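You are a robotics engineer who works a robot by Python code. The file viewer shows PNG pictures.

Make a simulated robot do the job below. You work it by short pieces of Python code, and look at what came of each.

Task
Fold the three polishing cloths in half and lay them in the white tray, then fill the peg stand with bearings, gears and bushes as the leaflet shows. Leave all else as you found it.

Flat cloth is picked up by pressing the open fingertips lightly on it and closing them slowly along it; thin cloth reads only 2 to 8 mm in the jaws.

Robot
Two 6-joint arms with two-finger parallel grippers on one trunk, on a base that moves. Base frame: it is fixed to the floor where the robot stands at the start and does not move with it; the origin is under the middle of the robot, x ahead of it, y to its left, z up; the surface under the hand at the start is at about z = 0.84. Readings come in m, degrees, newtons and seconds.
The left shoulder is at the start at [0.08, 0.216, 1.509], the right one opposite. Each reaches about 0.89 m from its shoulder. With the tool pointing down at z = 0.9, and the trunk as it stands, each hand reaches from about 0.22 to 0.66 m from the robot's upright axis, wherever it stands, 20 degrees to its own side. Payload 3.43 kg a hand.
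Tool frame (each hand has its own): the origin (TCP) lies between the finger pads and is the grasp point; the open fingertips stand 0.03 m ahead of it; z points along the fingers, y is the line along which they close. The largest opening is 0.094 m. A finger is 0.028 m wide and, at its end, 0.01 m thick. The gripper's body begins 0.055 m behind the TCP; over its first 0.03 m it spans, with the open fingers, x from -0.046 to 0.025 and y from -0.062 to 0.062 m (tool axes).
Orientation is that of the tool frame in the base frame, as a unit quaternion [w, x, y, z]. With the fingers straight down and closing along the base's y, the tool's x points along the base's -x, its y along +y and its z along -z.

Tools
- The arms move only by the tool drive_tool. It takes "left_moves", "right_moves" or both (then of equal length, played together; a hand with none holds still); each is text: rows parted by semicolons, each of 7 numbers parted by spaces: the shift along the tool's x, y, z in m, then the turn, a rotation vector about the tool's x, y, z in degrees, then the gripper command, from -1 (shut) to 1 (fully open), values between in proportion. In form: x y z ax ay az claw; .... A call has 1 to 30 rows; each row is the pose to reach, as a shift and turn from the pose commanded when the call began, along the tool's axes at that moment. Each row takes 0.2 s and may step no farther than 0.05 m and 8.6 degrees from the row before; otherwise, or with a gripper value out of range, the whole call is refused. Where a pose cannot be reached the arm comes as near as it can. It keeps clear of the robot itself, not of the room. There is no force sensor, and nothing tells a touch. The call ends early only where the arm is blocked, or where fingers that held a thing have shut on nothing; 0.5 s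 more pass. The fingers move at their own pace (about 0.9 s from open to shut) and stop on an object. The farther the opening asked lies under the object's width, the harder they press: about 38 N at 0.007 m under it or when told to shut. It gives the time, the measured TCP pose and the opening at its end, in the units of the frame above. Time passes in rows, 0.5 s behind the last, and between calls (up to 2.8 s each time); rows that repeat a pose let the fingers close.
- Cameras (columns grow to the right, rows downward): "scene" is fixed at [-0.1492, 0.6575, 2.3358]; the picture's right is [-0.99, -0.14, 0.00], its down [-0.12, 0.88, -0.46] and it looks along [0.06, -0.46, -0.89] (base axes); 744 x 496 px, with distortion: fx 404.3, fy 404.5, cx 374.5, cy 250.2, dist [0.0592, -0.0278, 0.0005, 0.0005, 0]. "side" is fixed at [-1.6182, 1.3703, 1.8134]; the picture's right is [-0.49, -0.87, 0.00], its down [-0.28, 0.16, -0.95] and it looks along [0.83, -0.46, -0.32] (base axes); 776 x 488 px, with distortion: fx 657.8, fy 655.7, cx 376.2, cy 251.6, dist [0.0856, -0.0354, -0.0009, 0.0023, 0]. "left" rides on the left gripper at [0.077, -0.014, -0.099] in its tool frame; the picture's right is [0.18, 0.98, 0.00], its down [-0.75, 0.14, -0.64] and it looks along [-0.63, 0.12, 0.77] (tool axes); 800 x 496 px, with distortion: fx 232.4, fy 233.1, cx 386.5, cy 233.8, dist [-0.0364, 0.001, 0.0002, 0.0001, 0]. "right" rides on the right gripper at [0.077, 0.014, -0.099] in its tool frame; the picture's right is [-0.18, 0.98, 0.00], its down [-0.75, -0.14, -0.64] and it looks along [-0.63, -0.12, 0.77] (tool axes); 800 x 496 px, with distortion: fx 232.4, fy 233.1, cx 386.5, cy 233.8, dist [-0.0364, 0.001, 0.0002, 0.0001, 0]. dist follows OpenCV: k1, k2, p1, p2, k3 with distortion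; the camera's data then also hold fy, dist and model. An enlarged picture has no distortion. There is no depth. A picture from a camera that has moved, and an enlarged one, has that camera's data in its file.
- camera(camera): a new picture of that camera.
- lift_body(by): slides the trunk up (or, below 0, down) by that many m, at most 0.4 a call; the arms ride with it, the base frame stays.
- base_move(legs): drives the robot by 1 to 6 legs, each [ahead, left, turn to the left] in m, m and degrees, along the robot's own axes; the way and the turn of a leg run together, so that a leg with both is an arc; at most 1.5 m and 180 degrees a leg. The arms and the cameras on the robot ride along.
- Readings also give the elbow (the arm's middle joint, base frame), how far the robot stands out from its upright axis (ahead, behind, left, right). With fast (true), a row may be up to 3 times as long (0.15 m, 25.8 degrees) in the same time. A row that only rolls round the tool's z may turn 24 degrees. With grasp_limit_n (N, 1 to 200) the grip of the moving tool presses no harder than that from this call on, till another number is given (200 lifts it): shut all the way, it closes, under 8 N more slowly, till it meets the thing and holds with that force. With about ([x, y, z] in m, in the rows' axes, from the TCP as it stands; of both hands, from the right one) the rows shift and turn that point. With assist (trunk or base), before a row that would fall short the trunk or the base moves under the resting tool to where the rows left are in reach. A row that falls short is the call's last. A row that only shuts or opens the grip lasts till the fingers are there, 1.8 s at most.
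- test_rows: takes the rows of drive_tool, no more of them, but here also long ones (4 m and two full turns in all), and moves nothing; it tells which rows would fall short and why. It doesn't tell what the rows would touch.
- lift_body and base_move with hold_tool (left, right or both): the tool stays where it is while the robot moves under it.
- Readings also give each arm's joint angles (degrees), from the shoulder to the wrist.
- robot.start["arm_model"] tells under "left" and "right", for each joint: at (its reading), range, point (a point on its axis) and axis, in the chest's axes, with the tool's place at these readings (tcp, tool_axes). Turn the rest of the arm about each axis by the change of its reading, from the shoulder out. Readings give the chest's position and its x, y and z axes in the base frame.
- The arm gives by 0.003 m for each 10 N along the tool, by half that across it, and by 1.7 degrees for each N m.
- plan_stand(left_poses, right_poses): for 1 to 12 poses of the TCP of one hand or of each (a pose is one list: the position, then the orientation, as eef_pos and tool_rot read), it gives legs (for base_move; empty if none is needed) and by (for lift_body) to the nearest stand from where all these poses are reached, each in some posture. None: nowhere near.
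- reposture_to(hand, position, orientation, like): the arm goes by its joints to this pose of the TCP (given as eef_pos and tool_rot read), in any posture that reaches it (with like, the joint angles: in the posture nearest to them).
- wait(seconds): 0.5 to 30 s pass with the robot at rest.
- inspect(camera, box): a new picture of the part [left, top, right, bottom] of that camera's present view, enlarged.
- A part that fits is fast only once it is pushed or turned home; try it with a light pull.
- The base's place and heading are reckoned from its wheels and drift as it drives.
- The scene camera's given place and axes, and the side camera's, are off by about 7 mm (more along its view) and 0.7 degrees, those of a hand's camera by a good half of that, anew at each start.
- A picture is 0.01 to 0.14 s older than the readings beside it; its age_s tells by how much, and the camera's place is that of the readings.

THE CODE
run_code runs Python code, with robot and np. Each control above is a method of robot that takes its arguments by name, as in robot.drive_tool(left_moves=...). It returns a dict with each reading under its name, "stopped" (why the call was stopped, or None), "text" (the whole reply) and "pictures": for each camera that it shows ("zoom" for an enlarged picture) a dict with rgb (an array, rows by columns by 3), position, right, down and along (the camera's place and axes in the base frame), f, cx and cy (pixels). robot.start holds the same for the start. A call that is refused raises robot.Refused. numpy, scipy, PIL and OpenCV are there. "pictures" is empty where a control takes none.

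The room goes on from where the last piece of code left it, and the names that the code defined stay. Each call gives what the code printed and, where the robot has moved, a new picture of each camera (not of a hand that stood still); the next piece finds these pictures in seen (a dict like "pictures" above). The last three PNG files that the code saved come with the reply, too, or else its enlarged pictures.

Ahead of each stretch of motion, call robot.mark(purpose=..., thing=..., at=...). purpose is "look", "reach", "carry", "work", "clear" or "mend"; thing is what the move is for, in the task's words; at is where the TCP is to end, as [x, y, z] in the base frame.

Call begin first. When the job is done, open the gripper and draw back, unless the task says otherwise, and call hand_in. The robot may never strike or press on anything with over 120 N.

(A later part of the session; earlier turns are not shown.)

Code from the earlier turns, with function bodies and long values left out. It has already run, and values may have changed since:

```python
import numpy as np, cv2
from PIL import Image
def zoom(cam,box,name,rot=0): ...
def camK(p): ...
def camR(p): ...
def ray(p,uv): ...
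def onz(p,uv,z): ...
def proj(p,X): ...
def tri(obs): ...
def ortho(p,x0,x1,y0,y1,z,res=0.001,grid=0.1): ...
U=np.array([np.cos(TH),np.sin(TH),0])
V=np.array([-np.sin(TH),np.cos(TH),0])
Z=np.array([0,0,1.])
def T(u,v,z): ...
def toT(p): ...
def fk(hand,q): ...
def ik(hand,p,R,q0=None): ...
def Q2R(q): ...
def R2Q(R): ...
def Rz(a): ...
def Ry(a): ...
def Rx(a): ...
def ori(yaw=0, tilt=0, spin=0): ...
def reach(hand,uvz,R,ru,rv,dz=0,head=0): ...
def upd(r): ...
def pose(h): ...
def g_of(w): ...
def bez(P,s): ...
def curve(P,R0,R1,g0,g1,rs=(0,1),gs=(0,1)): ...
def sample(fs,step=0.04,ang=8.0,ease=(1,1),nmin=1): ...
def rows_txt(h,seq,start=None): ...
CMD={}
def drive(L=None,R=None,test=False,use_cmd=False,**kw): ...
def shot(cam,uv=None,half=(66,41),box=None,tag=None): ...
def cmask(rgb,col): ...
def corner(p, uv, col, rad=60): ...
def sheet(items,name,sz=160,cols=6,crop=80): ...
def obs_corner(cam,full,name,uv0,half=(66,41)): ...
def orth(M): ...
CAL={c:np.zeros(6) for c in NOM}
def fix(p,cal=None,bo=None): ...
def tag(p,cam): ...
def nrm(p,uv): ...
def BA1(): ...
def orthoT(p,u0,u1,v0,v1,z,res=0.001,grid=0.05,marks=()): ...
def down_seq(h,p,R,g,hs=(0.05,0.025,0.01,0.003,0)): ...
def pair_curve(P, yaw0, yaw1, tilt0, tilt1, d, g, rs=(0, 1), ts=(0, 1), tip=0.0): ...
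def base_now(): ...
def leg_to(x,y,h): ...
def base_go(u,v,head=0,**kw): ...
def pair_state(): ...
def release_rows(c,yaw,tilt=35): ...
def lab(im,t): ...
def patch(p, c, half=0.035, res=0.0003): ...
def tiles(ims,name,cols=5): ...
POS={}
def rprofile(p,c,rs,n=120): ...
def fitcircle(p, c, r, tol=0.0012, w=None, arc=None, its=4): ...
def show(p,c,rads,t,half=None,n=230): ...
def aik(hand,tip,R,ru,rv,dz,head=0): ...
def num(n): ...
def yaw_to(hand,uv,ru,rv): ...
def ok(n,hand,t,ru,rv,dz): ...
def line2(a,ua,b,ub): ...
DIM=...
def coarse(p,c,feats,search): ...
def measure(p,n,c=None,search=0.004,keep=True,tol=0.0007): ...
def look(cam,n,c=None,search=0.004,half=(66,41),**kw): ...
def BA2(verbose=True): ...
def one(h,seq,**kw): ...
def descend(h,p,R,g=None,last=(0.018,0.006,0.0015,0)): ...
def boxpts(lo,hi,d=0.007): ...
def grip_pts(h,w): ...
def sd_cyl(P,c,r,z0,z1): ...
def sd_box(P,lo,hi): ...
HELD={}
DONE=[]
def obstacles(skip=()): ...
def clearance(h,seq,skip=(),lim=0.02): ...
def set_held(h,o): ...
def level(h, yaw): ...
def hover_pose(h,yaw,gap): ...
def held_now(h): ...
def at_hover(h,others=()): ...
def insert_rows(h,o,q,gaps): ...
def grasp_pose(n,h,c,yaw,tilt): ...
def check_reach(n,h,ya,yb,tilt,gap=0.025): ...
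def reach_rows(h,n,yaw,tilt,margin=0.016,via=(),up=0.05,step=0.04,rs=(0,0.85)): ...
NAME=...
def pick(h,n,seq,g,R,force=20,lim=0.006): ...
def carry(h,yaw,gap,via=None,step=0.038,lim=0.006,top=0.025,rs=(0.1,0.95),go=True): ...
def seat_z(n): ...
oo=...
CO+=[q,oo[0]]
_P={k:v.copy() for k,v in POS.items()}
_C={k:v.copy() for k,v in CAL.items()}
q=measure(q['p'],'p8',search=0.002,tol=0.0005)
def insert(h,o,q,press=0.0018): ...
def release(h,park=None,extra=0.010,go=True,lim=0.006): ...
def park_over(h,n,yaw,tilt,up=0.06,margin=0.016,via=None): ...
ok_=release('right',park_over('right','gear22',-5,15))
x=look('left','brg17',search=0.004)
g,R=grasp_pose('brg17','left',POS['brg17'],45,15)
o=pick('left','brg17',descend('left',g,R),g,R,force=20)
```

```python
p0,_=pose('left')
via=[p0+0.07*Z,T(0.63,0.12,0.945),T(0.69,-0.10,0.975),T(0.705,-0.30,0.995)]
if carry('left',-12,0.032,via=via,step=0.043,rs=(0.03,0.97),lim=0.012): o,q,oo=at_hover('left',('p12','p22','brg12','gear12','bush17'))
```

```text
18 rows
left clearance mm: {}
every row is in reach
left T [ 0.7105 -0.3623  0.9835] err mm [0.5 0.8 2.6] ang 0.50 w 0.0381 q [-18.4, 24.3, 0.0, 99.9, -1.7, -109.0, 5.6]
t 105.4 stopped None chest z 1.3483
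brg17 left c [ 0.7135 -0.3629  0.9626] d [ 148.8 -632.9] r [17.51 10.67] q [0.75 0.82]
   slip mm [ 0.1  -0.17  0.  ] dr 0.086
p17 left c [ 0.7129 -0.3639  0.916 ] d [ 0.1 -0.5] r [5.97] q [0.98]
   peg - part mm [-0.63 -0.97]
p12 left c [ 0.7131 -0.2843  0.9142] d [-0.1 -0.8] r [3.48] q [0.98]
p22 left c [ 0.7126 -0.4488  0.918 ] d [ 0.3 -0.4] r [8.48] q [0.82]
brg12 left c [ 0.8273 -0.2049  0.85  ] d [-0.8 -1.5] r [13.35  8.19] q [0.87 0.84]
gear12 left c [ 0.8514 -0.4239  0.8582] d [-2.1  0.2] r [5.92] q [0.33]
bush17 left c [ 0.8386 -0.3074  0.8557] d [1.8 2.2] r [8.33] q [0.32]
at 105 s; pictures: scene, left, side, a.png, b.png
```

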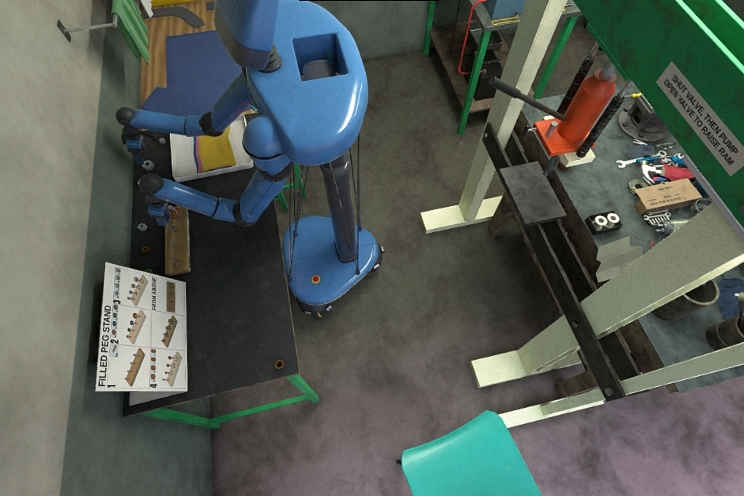

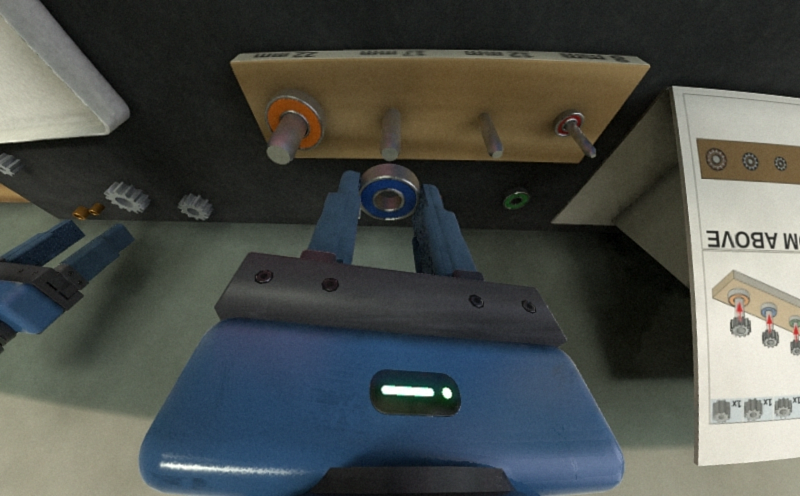

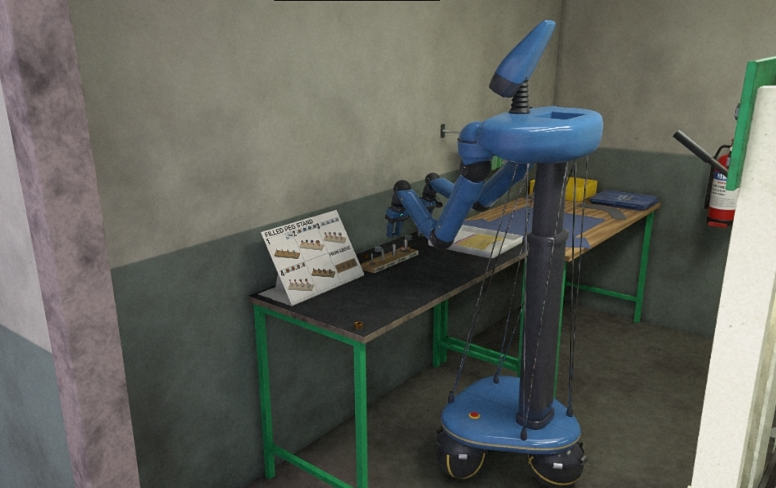

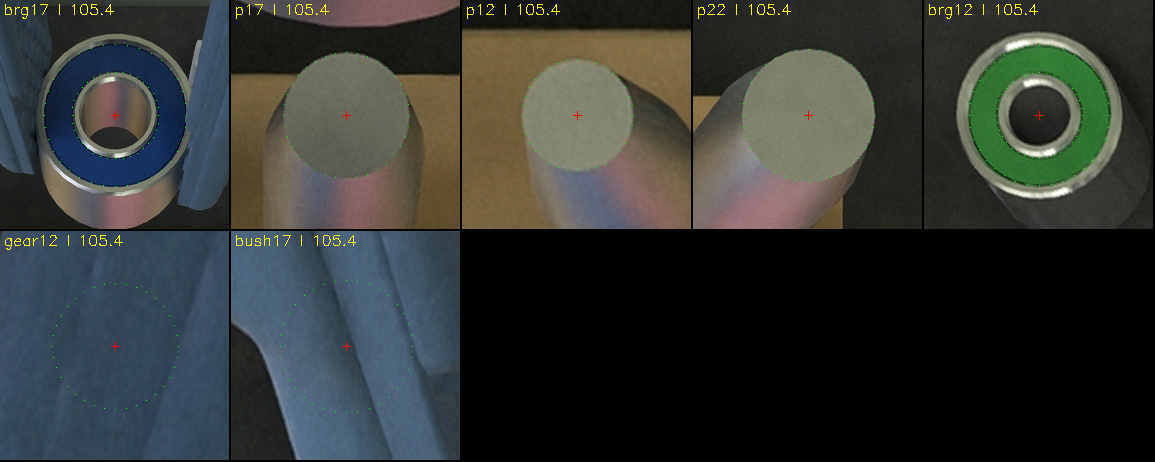

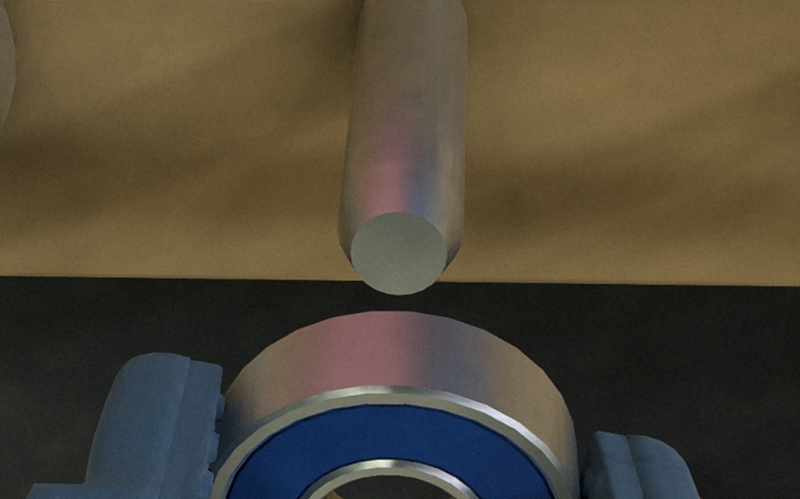

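```python
a=insert('left',o,q)
```

```text
left T [ 0.7096 -0.3634  0.8949] err mm [-0.3  0.1  1.6] ang 0.17 w 0.0381 q [-18.7, 19.6, 0.0, 90.3, -2.1, -95.2, 6.1]
t 107.9 stopped None chest z 1.3484
bottom - seat mm -0.18
at 108 s; pictures: scene, left, side, c.png
```

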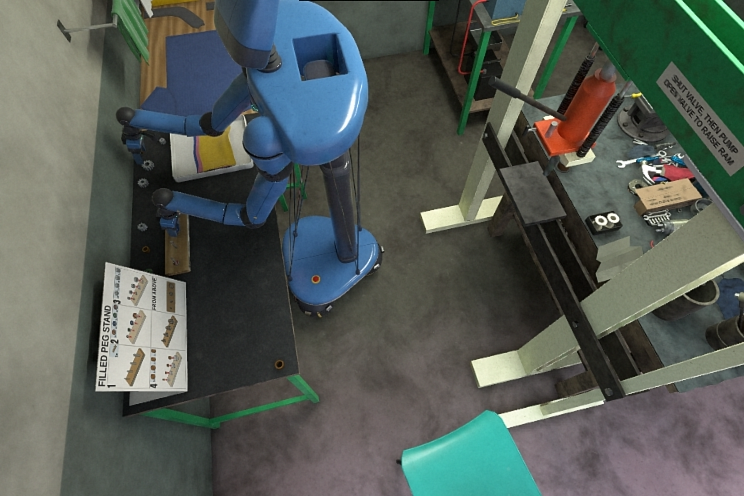

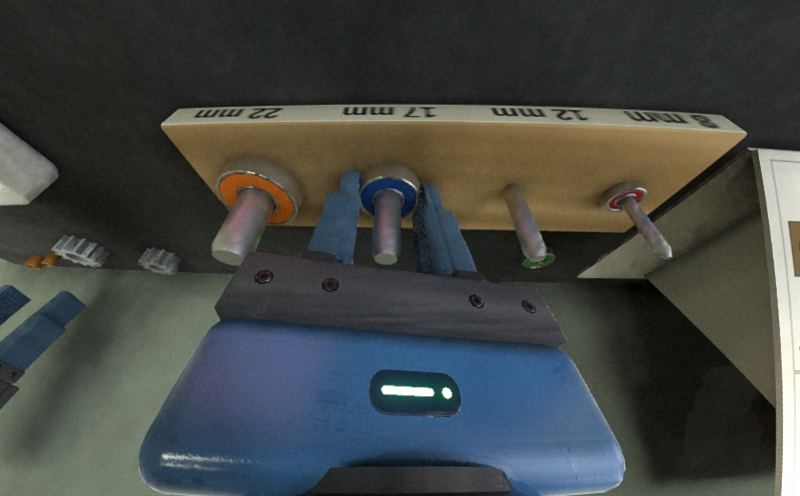

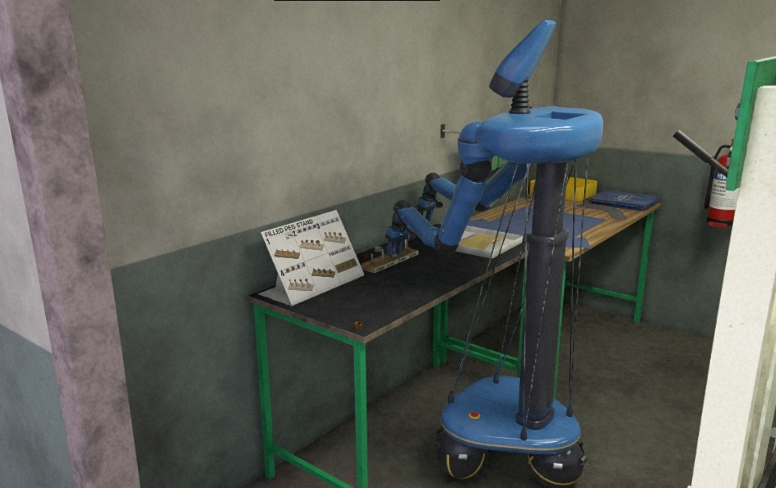

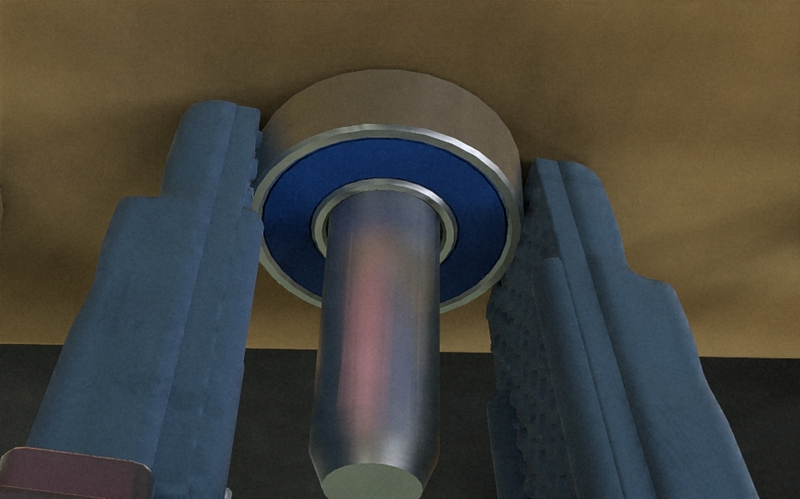

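```python
POS['brg12']=np.array([0.8276,-0.2043,0.8500])
check_reach('brg12','left',0,-8,15,0.027)
if release('left'):
    p0,_=pose('left')
    seq,g,R=reach_rows('left','brg12',0,15,via=[p0+0.03*U+0.05*V+0.015*Z],step=0.035,rs=(0,0.6))
    o=pick('left','brg12',seq,g,R,force=18,lim=0.012)
```

```text
pick [ -0.  35.   0.  61.   0. -81.  -0.] 0.0 [ 0.453 -0.204  1.073]
  pick+ [ -0.  36.   0.  72.   0. -93.  -0.] 0.0 [ 0.459 -0.204  1.079]
  hover [  -9.   21.    0.  103.   -0. -109.    1.] 0.0 [ 0.379 -0.231  1.025]
  seat [ -9.  17.   0.  94.  -0. -96.   1.] 0.0 [ 0.353 -0.227  1.013]
left clearance mm: {'fing-brg22': (np.float64(19.3), 0)}
every row is in reach
5 rows
left T [ 0.7097 -0.3636  0.9632] err mm [-0.3 -0.2  0.2] ang 0.18 w 0.0504 q [-18.7, 23.1, 0.0, 98.0, -2.1, -106.2, 5.7]
t 109.5 stopped None chest z 1.3483
left clearance mm: {'fing-p17': (np.float64(17.5), 0), 'body-leaflet': (np.float64(18.3), 7)}
every row is in reach
left T [ 0.8253 -0.2041  0.8738] err mm [-0.3  0.2  0.4] ang 0.20 w 0.0304 q [-0.1, 35.0, 0.0, 61.6, -0.1, -81.7, 0.1]
t 113.4 stopped None chest z 1.3483
brg12 left c [ 0.8275 -0.2039  0.85  ] d [-0.1  0.4] r [13.67  8.09] q [0.67 0.72]
in hand [ 4.   0.2 23.6]
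at 113 s; pictures: scene, left, side, a.png
```

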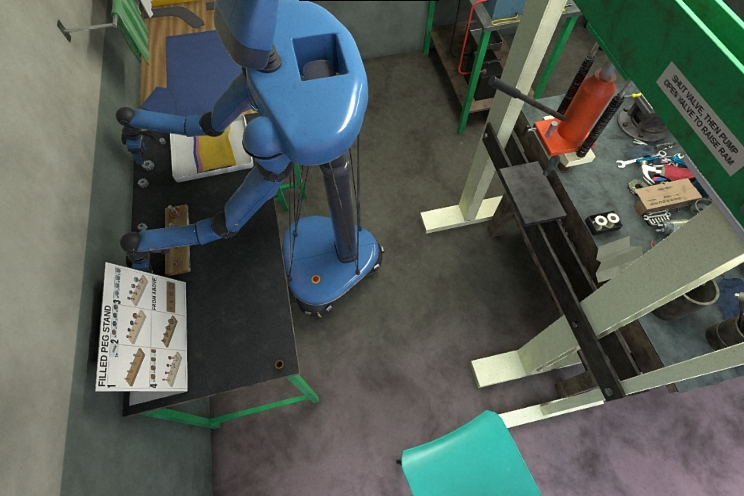

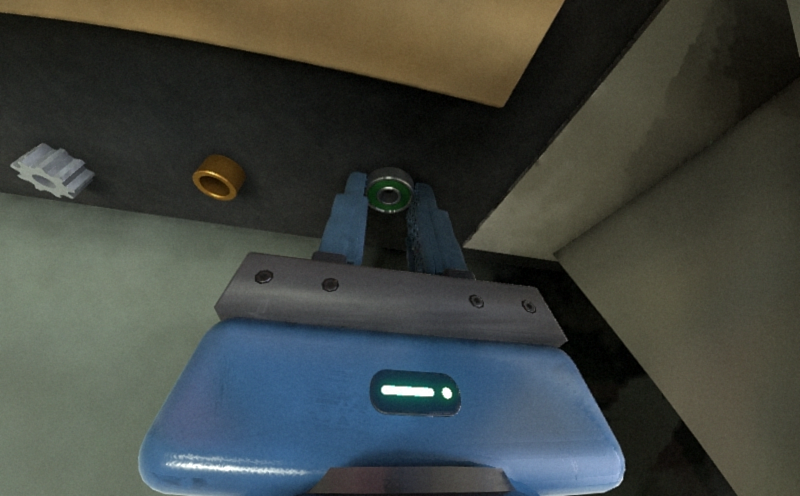

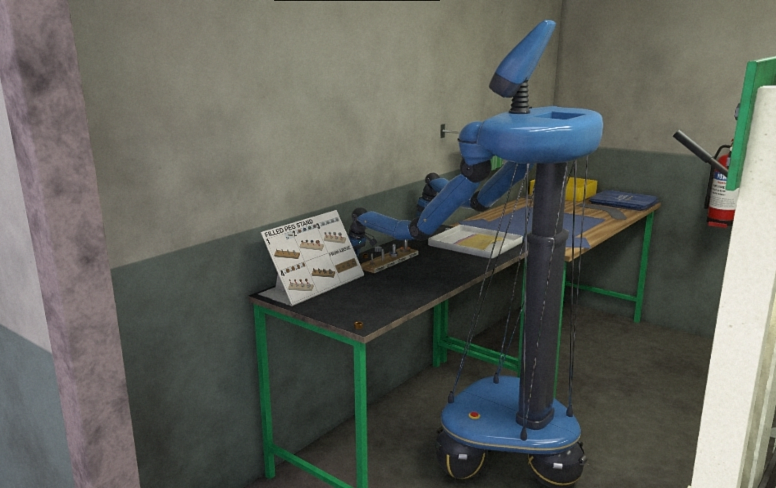

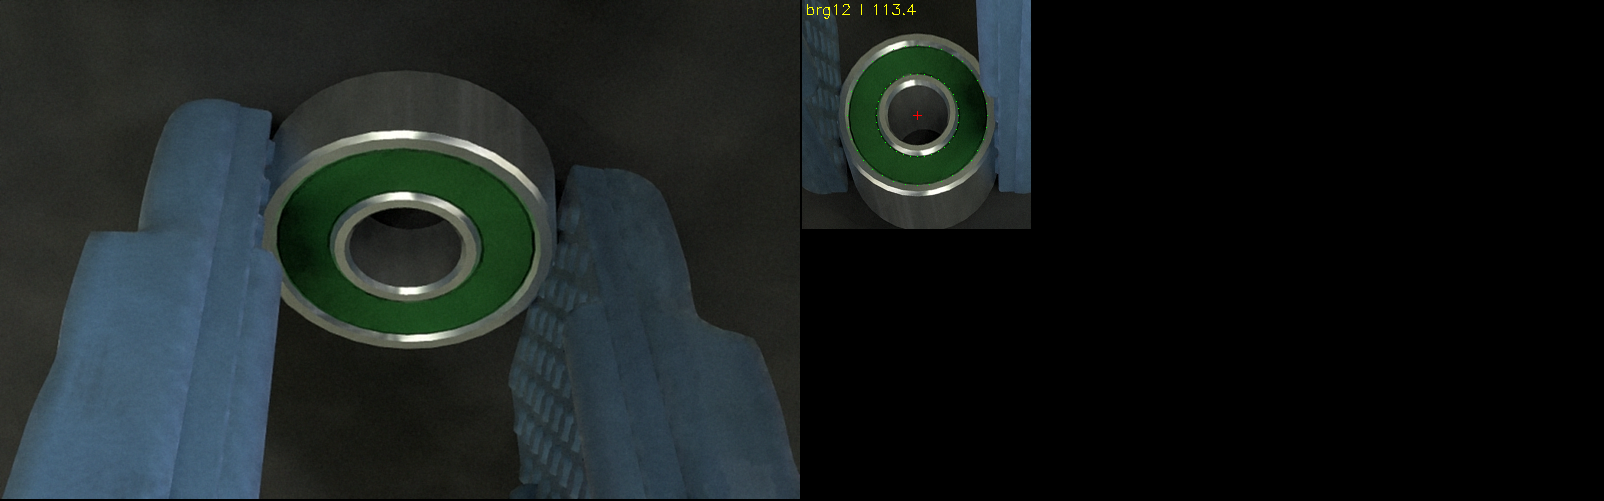

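```python
for n in ('gear12','bush17'):
    x=look('left',n,search=0.003)
    if x['q'][0]>0.6 and np.linalg.norm((x['c']-POS[n])[:2])<0.002: POS[n]=(POS[n]+x['c'])/2
if carry('left',-8,0.026,step=0.032,top=0.014,lim=0.012): o,q,oo=at_hover('left')
```

```text
gear12 left c [ 0.8537 -0.424   0.8582] d [0.3 0. ] r [5.93] q [0.72]
bush17 left c [ 0.837  -0.3096  0.8557] d [ 0.1 -0. ] r [8.35] q [0.92]
9 rows
left clearance mm: {'body-leaflet': (np.float64(18.2), 0)}
every row is in reach
left T [ 0.7107 -0.2824  0.9742] err mm [-0.3  1.1  0.2] ang 0.25 w 0.0304 q [-9.2, 21.2, 0.0, 103.2, -0.5, -109.2, 0.9]
t 116.2 stopped None chest z 1.3483
brg12 left c [ 0.7131 -0.2825  0.9504] d [-114.5  -78.2] r [13.34  8.22] q [0.86 0.91]
   slip mm [ 0.14 -0.04 -0.  ] dr -0.329
p12 left c [ 0.7132 -0.2839  0.9142] d [ 0.1 -0.4] r [3.49] q [0.88]
   peg - part mm [ 0.15 -1.43]
at 116 s; pictures: scene, left, side, a.png, b.png
```

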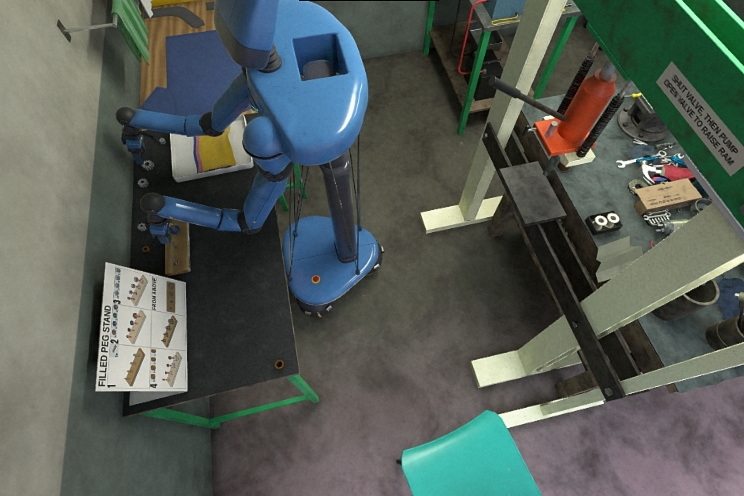

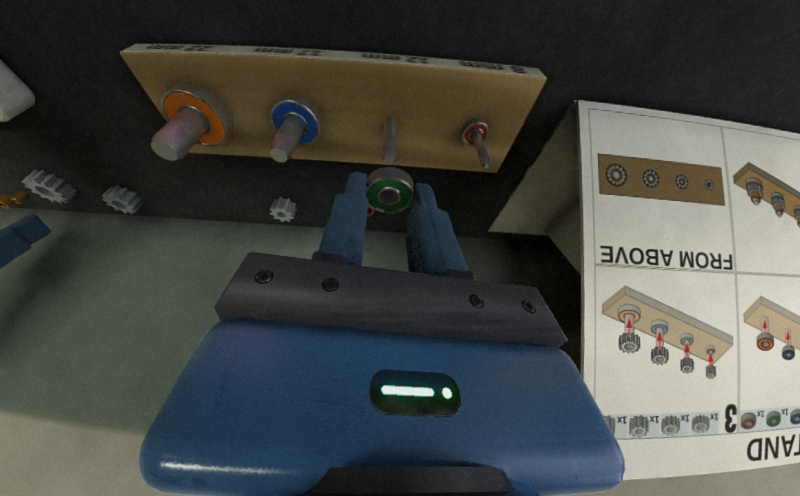

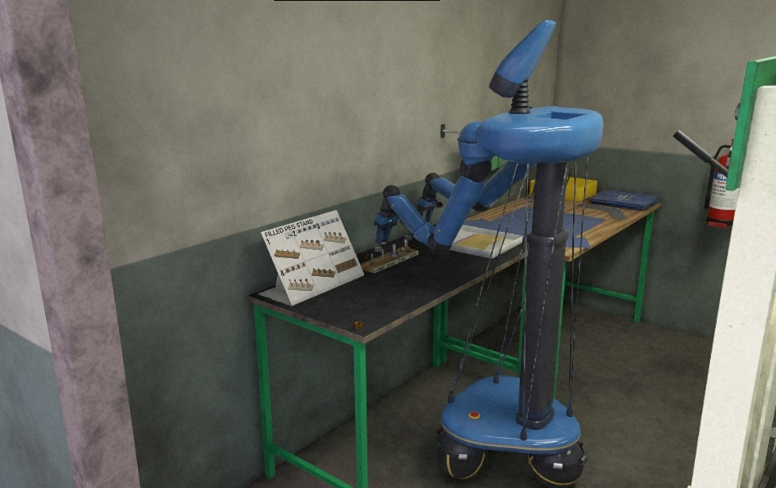

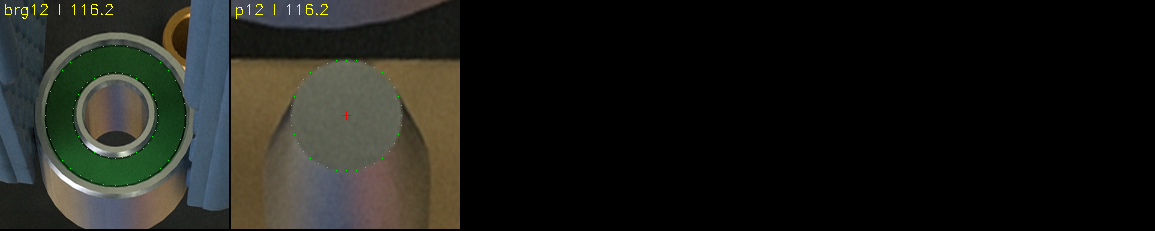

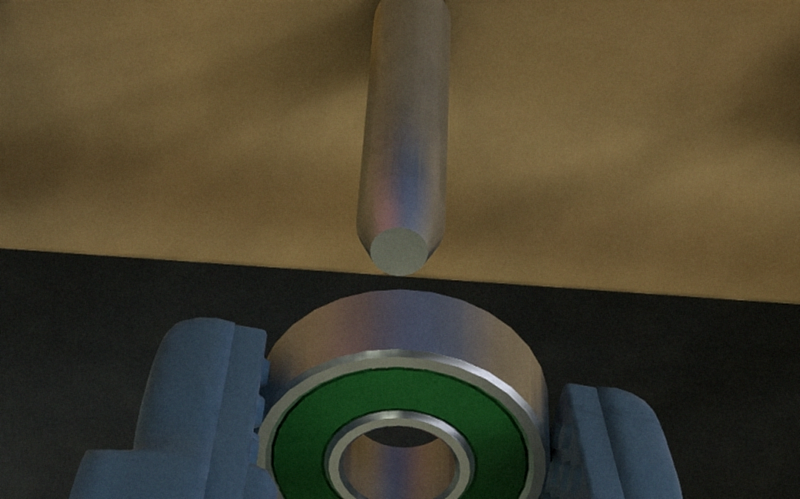

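```python
a=insert('left',o,q)
check_reach('gear12','left',-18,-10,17,0.028)
```

```text
left T [ 0.7109 -0.284   0.8957] err mm [ 0.  -0.1  1.5] ang 0.19 w 0.0304 q [-9.4, 16.8, 0.0, 94.6, -0.5, -96.3, 1.2]
t 118.4 stopped None chest z 1.3484
bottom - seat mm -0.29
  pick [-19.  49.   0.  36.  -0. -68.   1.] 0.0 [ 0.495 -0.302  1.138]
  pick+ [-19.  47.   0.  52.  -0. -82.   1.] 0.0 [ 0.489 -0.299  1.129]
  hover [  -9.   20.    0.  105.    0. -108.   -1.] 0.0 [ 0.371 -0.229  1.021]
  seat [ -9.  16.   0.  98.   0. -97.  -1.] 0.0 [ 0.346 -0.225  1.01 ]
at 118 s; pictures: scene, left, side, c.png
```

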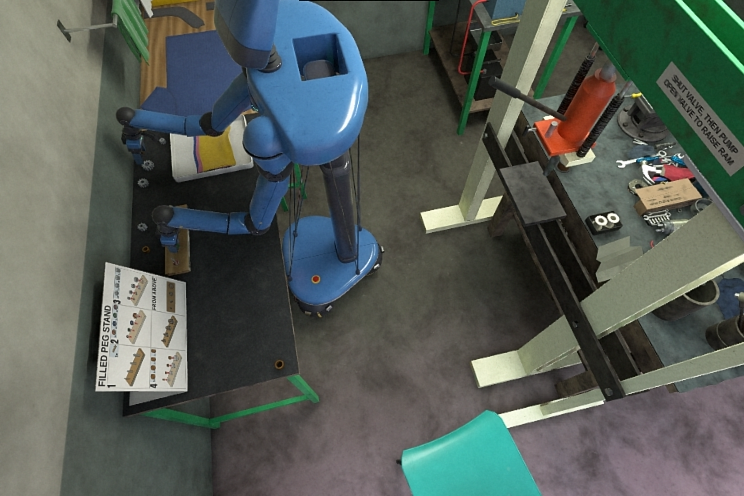

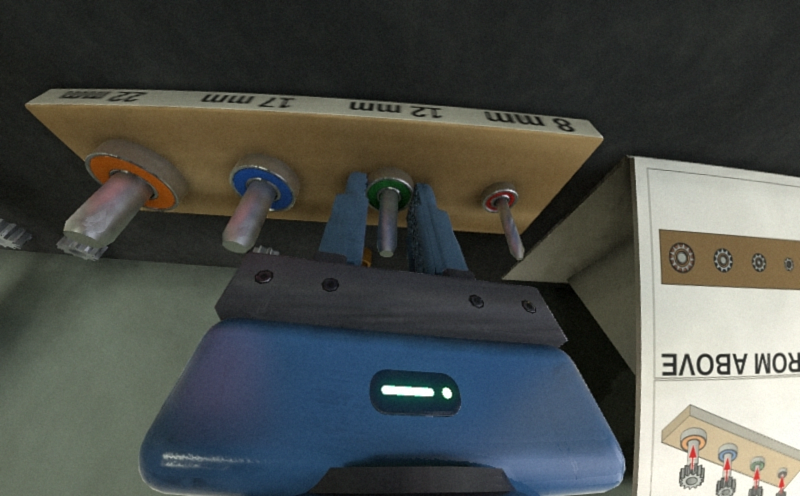

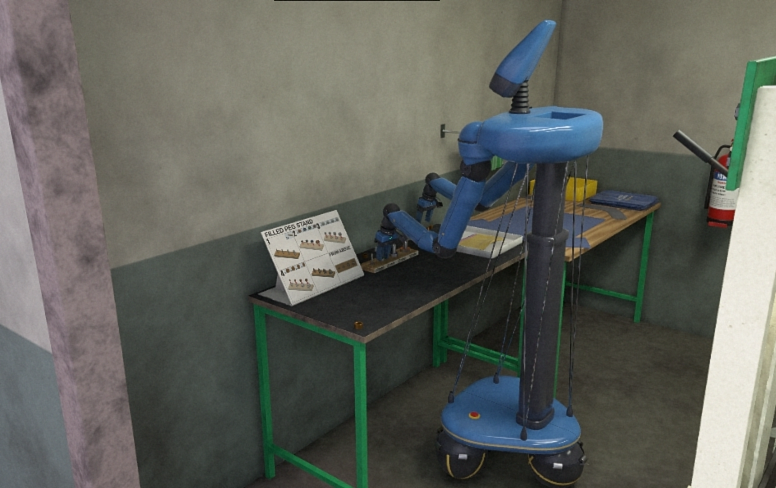

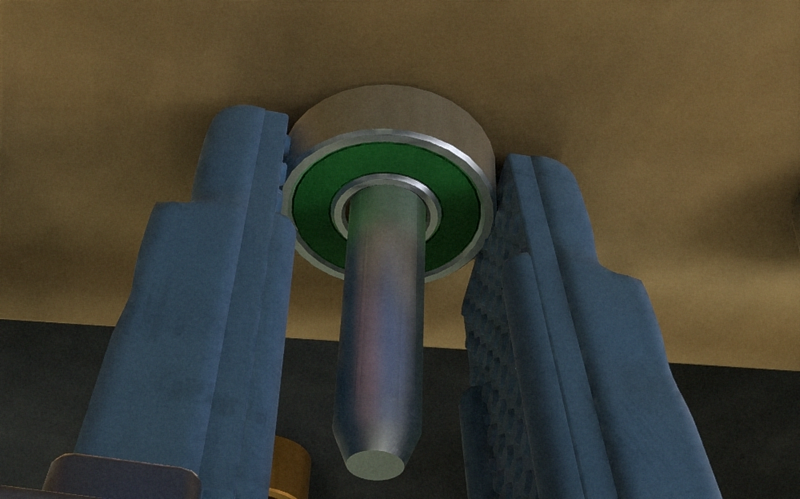

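```python
if release('left'):
    p0,_=pose('left')
    seq,g,R=reach_rows('left','gear12',-18,17,via=[p0+0.05*U-0.03*V+0.012*Z],step=0.035,rs=(0,0.7))
    o=pick('left','gear12',seq,g,R,force=20,lim=0.010)
```

```text
left clearance mm: {}
every row is in reach
5 rows
left T [ 0.7106 -0.284   0.9629] err mm [-0.3 -0.1 -0.1] ang 0.23 w 0.0423 q [-9.4, 20.6, 0.0, 101.8, -0.6, -107.8, 1.1]
t 120.0 stopped None chest z 1.3483
left clearance mm: {'body-wall': (np.float64(7.5), 7)}
every row is in reach
NOT MOVED
at 120 s; pictures: scene, left, side
```

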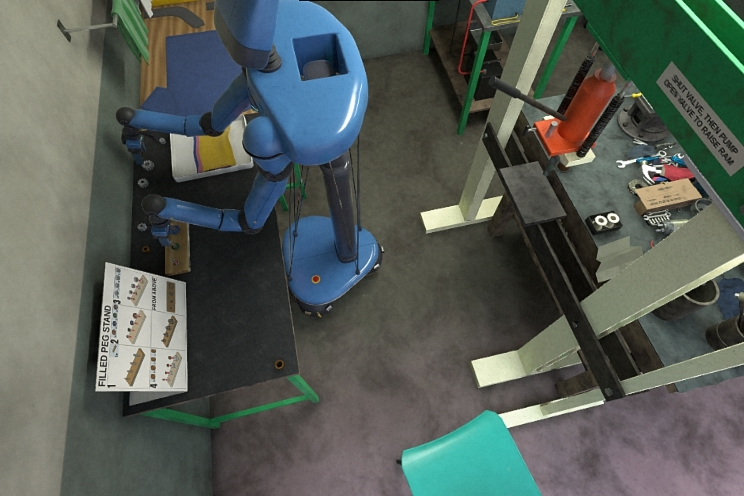

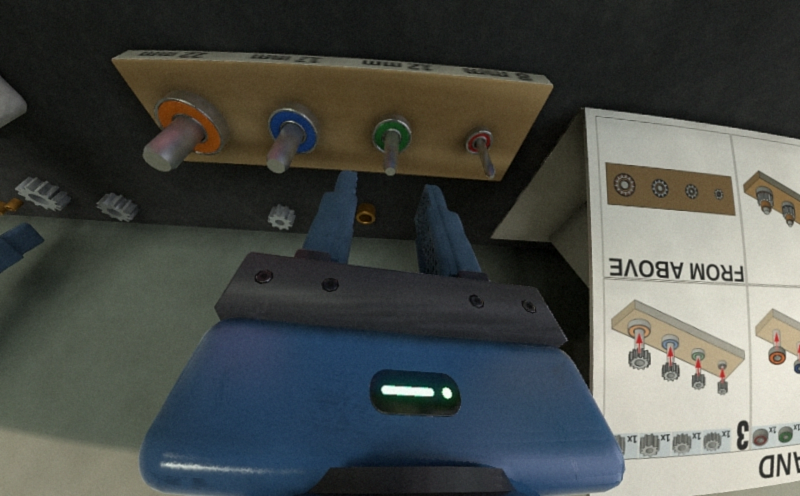

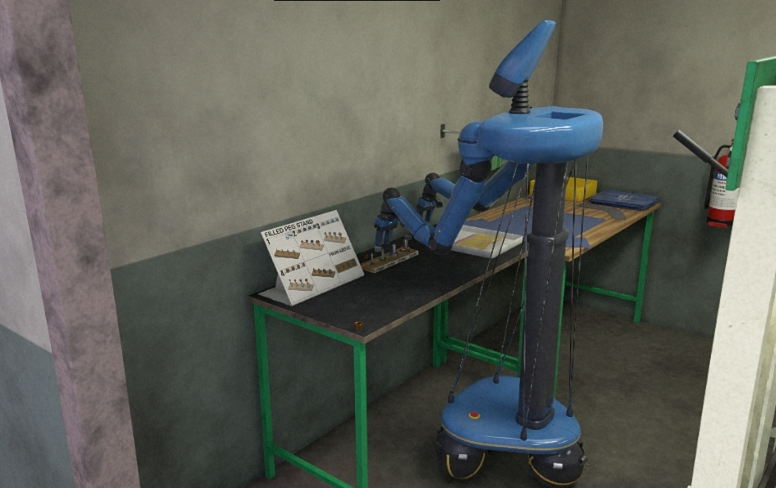

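```python
w=shot('left',box=[150,180,310,279]); Image.fromarray(orthoT(fix(w),0.82,0.95,-0.62,-0.38,0.8403,0.0003,grid=0.01)).save('b.png')
check_reach('gear12','left',-8,-8,18,0.028)
seq,g,R=reach_rows('left','gear12',-8,18,via=[p0+0.05*U-0.03*V+0.012*Z],step=0.035,rs=(0,0.7))
o=pick('left','gear12',seq,g,R,force=20,lim=0.010)
```

```text
pick [-20.  48.   0.  37.  -4. -68.  13.] 0.0 [ 0.49  -0.306  1.134]
  pick+ [-20.  46.   0.  53.  -4. -82.  12.] 0.0 [ 0.485 -0.304  1.126]
  hover [  -9.   19.    0.  106.   -0. -107.    1.] 0.0 [ 0.367 -0.229  1.019]
  seat [ -9.  15.   0.  99.  -0. -96.   1.] 0.0 [ 0.342 -0.225  1.008]
left clearance mm: {'body-wall': (np.float64(18.8), 7), 'cam-p22': (np.float64(12.4), 9)}
every row is in reach
left T [ 0.8478 -0.4242  0.8759] err mm [ 0.7 -1.   0.4] ang 0.18 w 0.0297 q [-20.4, 48.2, 0.0, 37.2, -4.1, -67.8, 13.2]
t 123.7 stopped None chest z 1.3483
gear12 left c [ 0.8534 -0.4247  0.8582] d [-0.2 -0.7] r [5.91] q [0.72]
in hand [ 0.1  0.2 18.6]
at 124 s; pictures: scene, left, side, b.png, a.png
```

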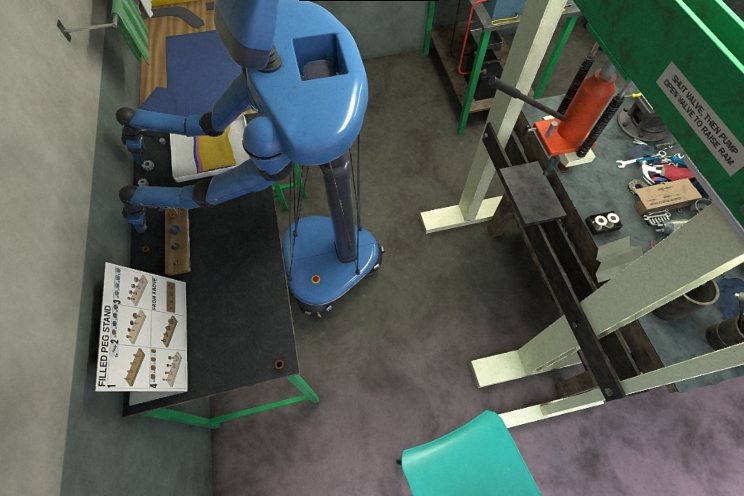

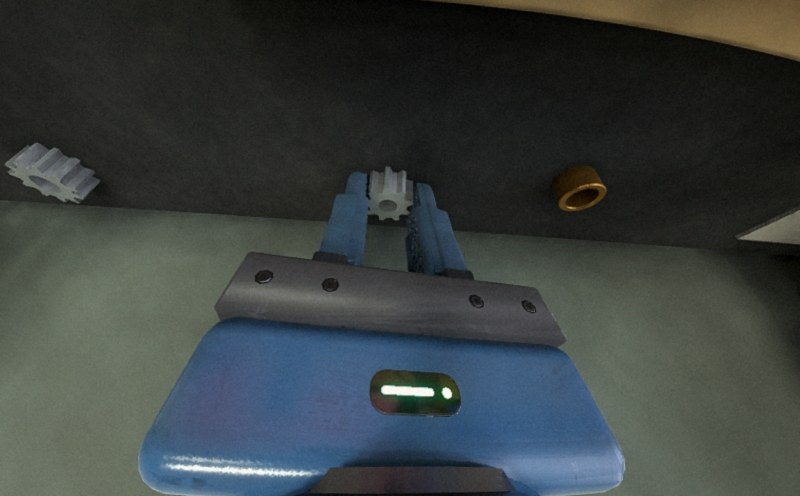

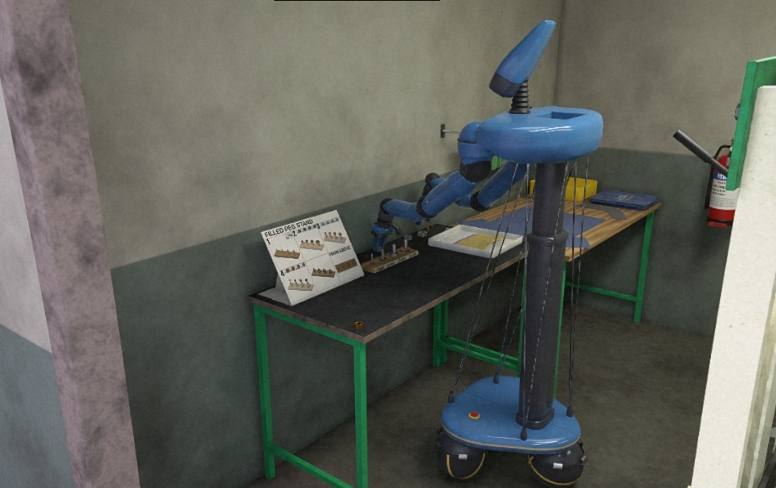

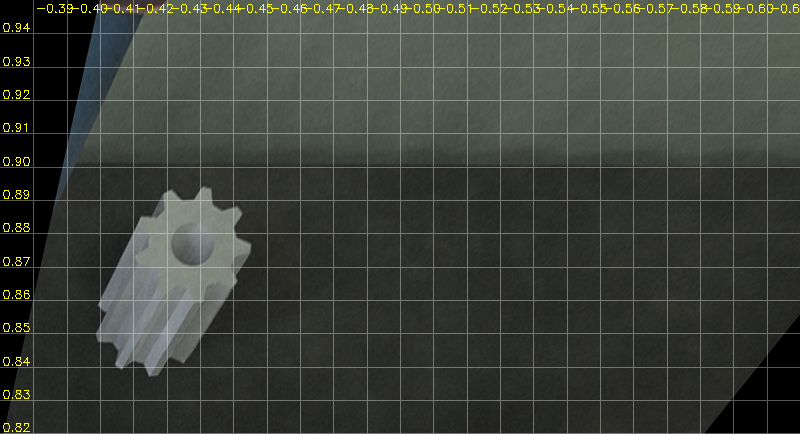

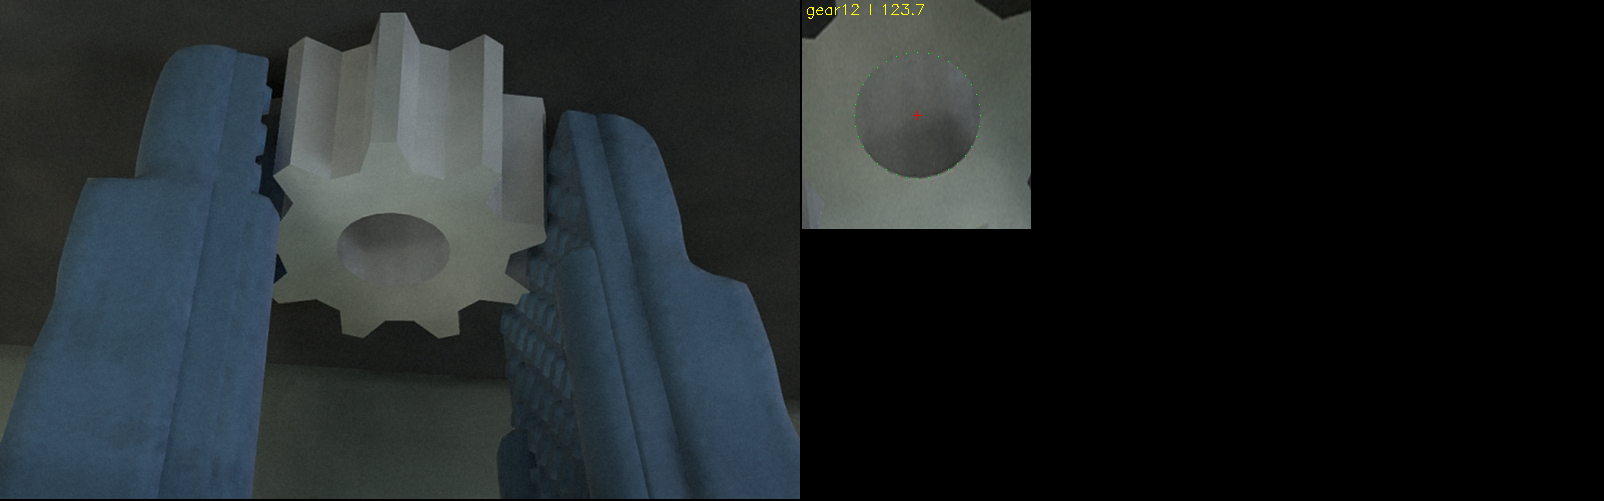

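```python
if carry('left',-8,0.026,step=0.034,top=0.016,lim=0.010): o,q,oo=at_hover('left')
```

```text
10 rows
left clearance mm: {'body-wall': (np.float64(18.0), 0)}
every row is in reach
left T [ 0.707  -0.2817  0.9748] err mm [-0.6  1.3 -1.1] ang 0.35 w 0.0297 q [-9.1, 19.0, 0.0, 106.0, -0.2, -106.9, 0.8]
t 126.1 stopped None chest z 1.3483
gear12 left c [ 0.7126 -0.2823  0.9571] d [-141.   141.7] r [5.89] q [0.97]
   slip mm [-0.04 -0.03  0.  ] dr -0.02
p12 left c [ 0.7131 -0.2838  0.9142] d [-0.  -0.3] r [3.51] q [0.72]
   peg - part mm [ 0.53 -1.5 ]
at 126 s; pictures: scene, left, side, a.png, b.png
```

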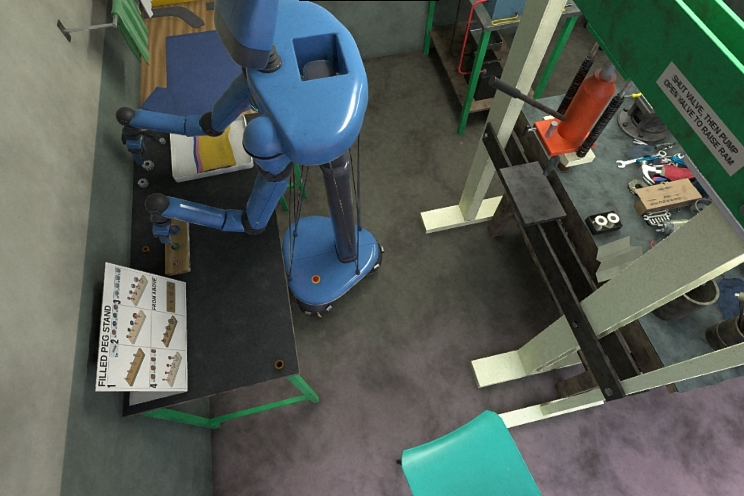

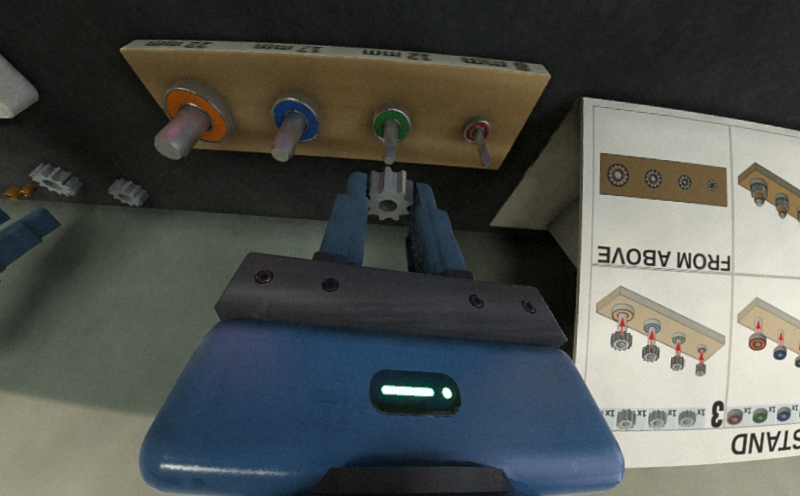

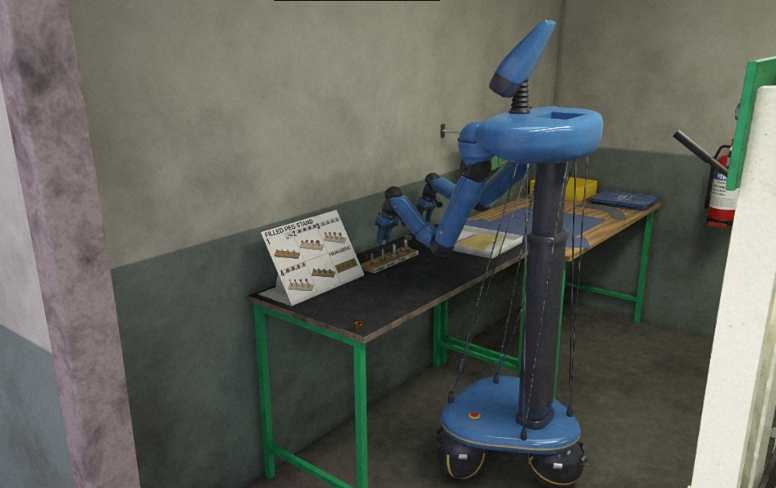

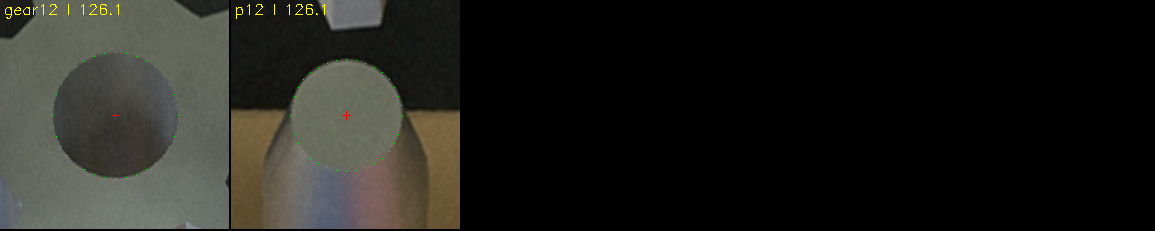

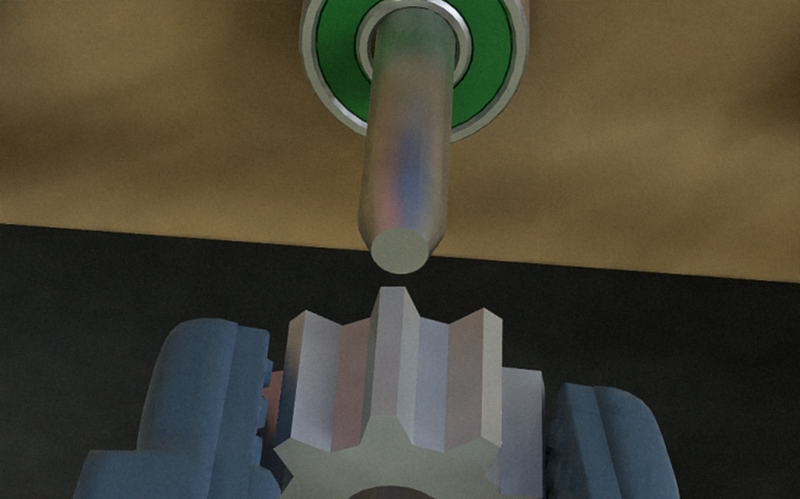

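```python
a=insert('left',o,q)
check_reach('bush22','left',65,-22,15,0.03)
```

```text
left T [ 0.7079 -0.2832  0.9079] err mm [0.3 0.  1.8] ang 0.35 w 0.0297 q [-9.3, 15.1, 0.0, 98.7, -0.3, -95.7, 1.0]
t 128.0 stopped None chest z 1.3484
bottom - seat mm 0.02
  pick [ 73.  17.   0.  91.   2. -93.  -8.] 0.0 [ 0.255 -0.069  1.013]
  pick+ [  73.   20.    0.   99.    2. -104.   -7.] 0.0 [ 0.26  -0.051  1.021]
  hover [ -27.   29.    0.   92.   -1. -106.    4.] 0.0 [ 0.399 -0.297  1.049]
  seat [-27.  26.   0.  87.  -1. -98.   4.] 0.0 [ 0.385 -0.29   1.038]
at 128 s; pictures: scene, left, side, c.png
```

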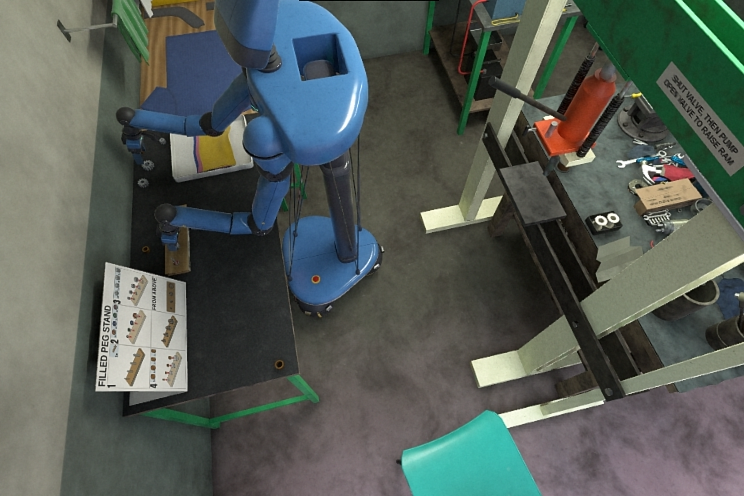

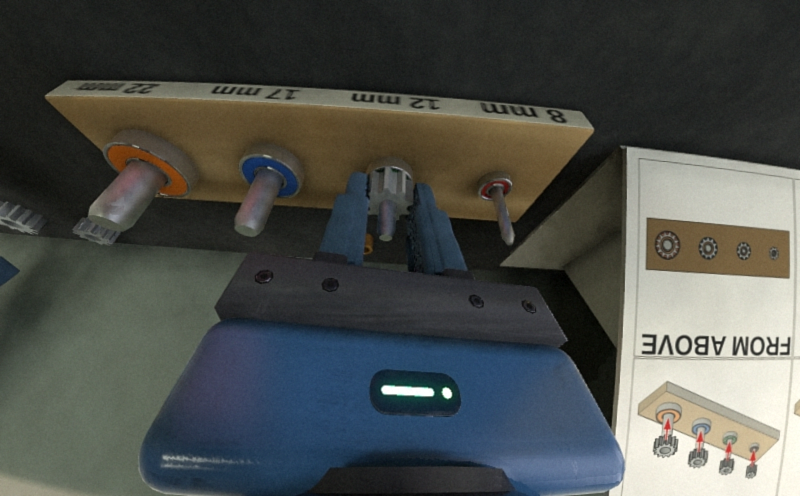

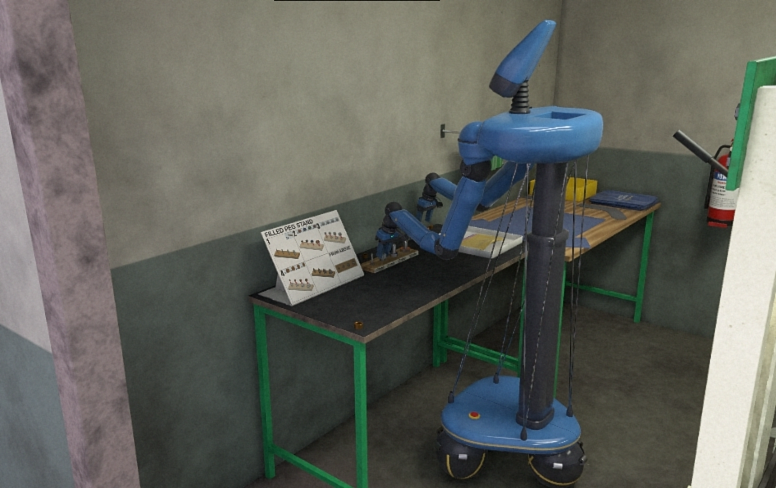

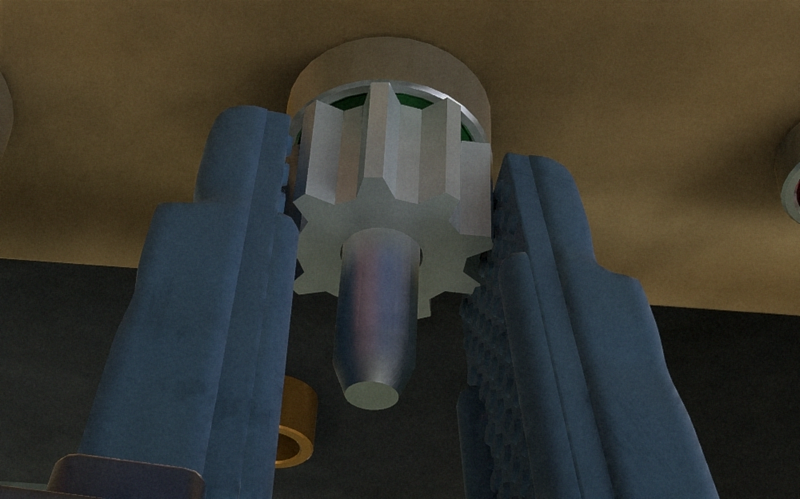

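```python
pk=park_over('left','bush22',65,15,via=[T(0.70,-0.10,0.965),T(0.66,0.10,0.955),T(0.52,0.25,0.95)])
if release('left',pk,lim=0.012):
    x=look('left','bush22',search=0.005); POS['bush22']=x['c'].copy()
    g,R=grasp_pose('gear22','right',POS['gear22'],-5,15)
    o=pick('right','gear22',descend('right',g,R),g,R,force=25,lim=0.010)
```

```text
left clearance mm: {}
every row is in reach
23 rows
left T [0.3675 0.2796 0.936 ] err mm [-0.5 -0.1  0.7] ang 0.20 w 0.0448 q [73.3, 19.7, 0.0, 98.0, 2.4, -102.8, -7.5]
t 133.5 stopped None chest z 1.3483
bush22 left c [0.3695 0.2833 0.8558] d [-0.1  0.3] r [10.88] q [0.91]
right clearance mm: {}
every row is in reach
right T [ 0.8291 -0.755   0.8764] err mm [ 0.4 -0.2  0.5] ang 0.09 w 0.0462 q [11.7, 38.1, 0.0, 56.6, 1.7, -79.7, -6.7]
t 135.8 stopped None chest z 1.3483
gear22 right c [ 0.8336 -0.7554  0.8578] d [-0.2 -0.2] r [10.87] q [0.81]
in hand [ 0.4 -0.1 19.1]
at 136 s; pictures: scene, right, left, side, a.png
```

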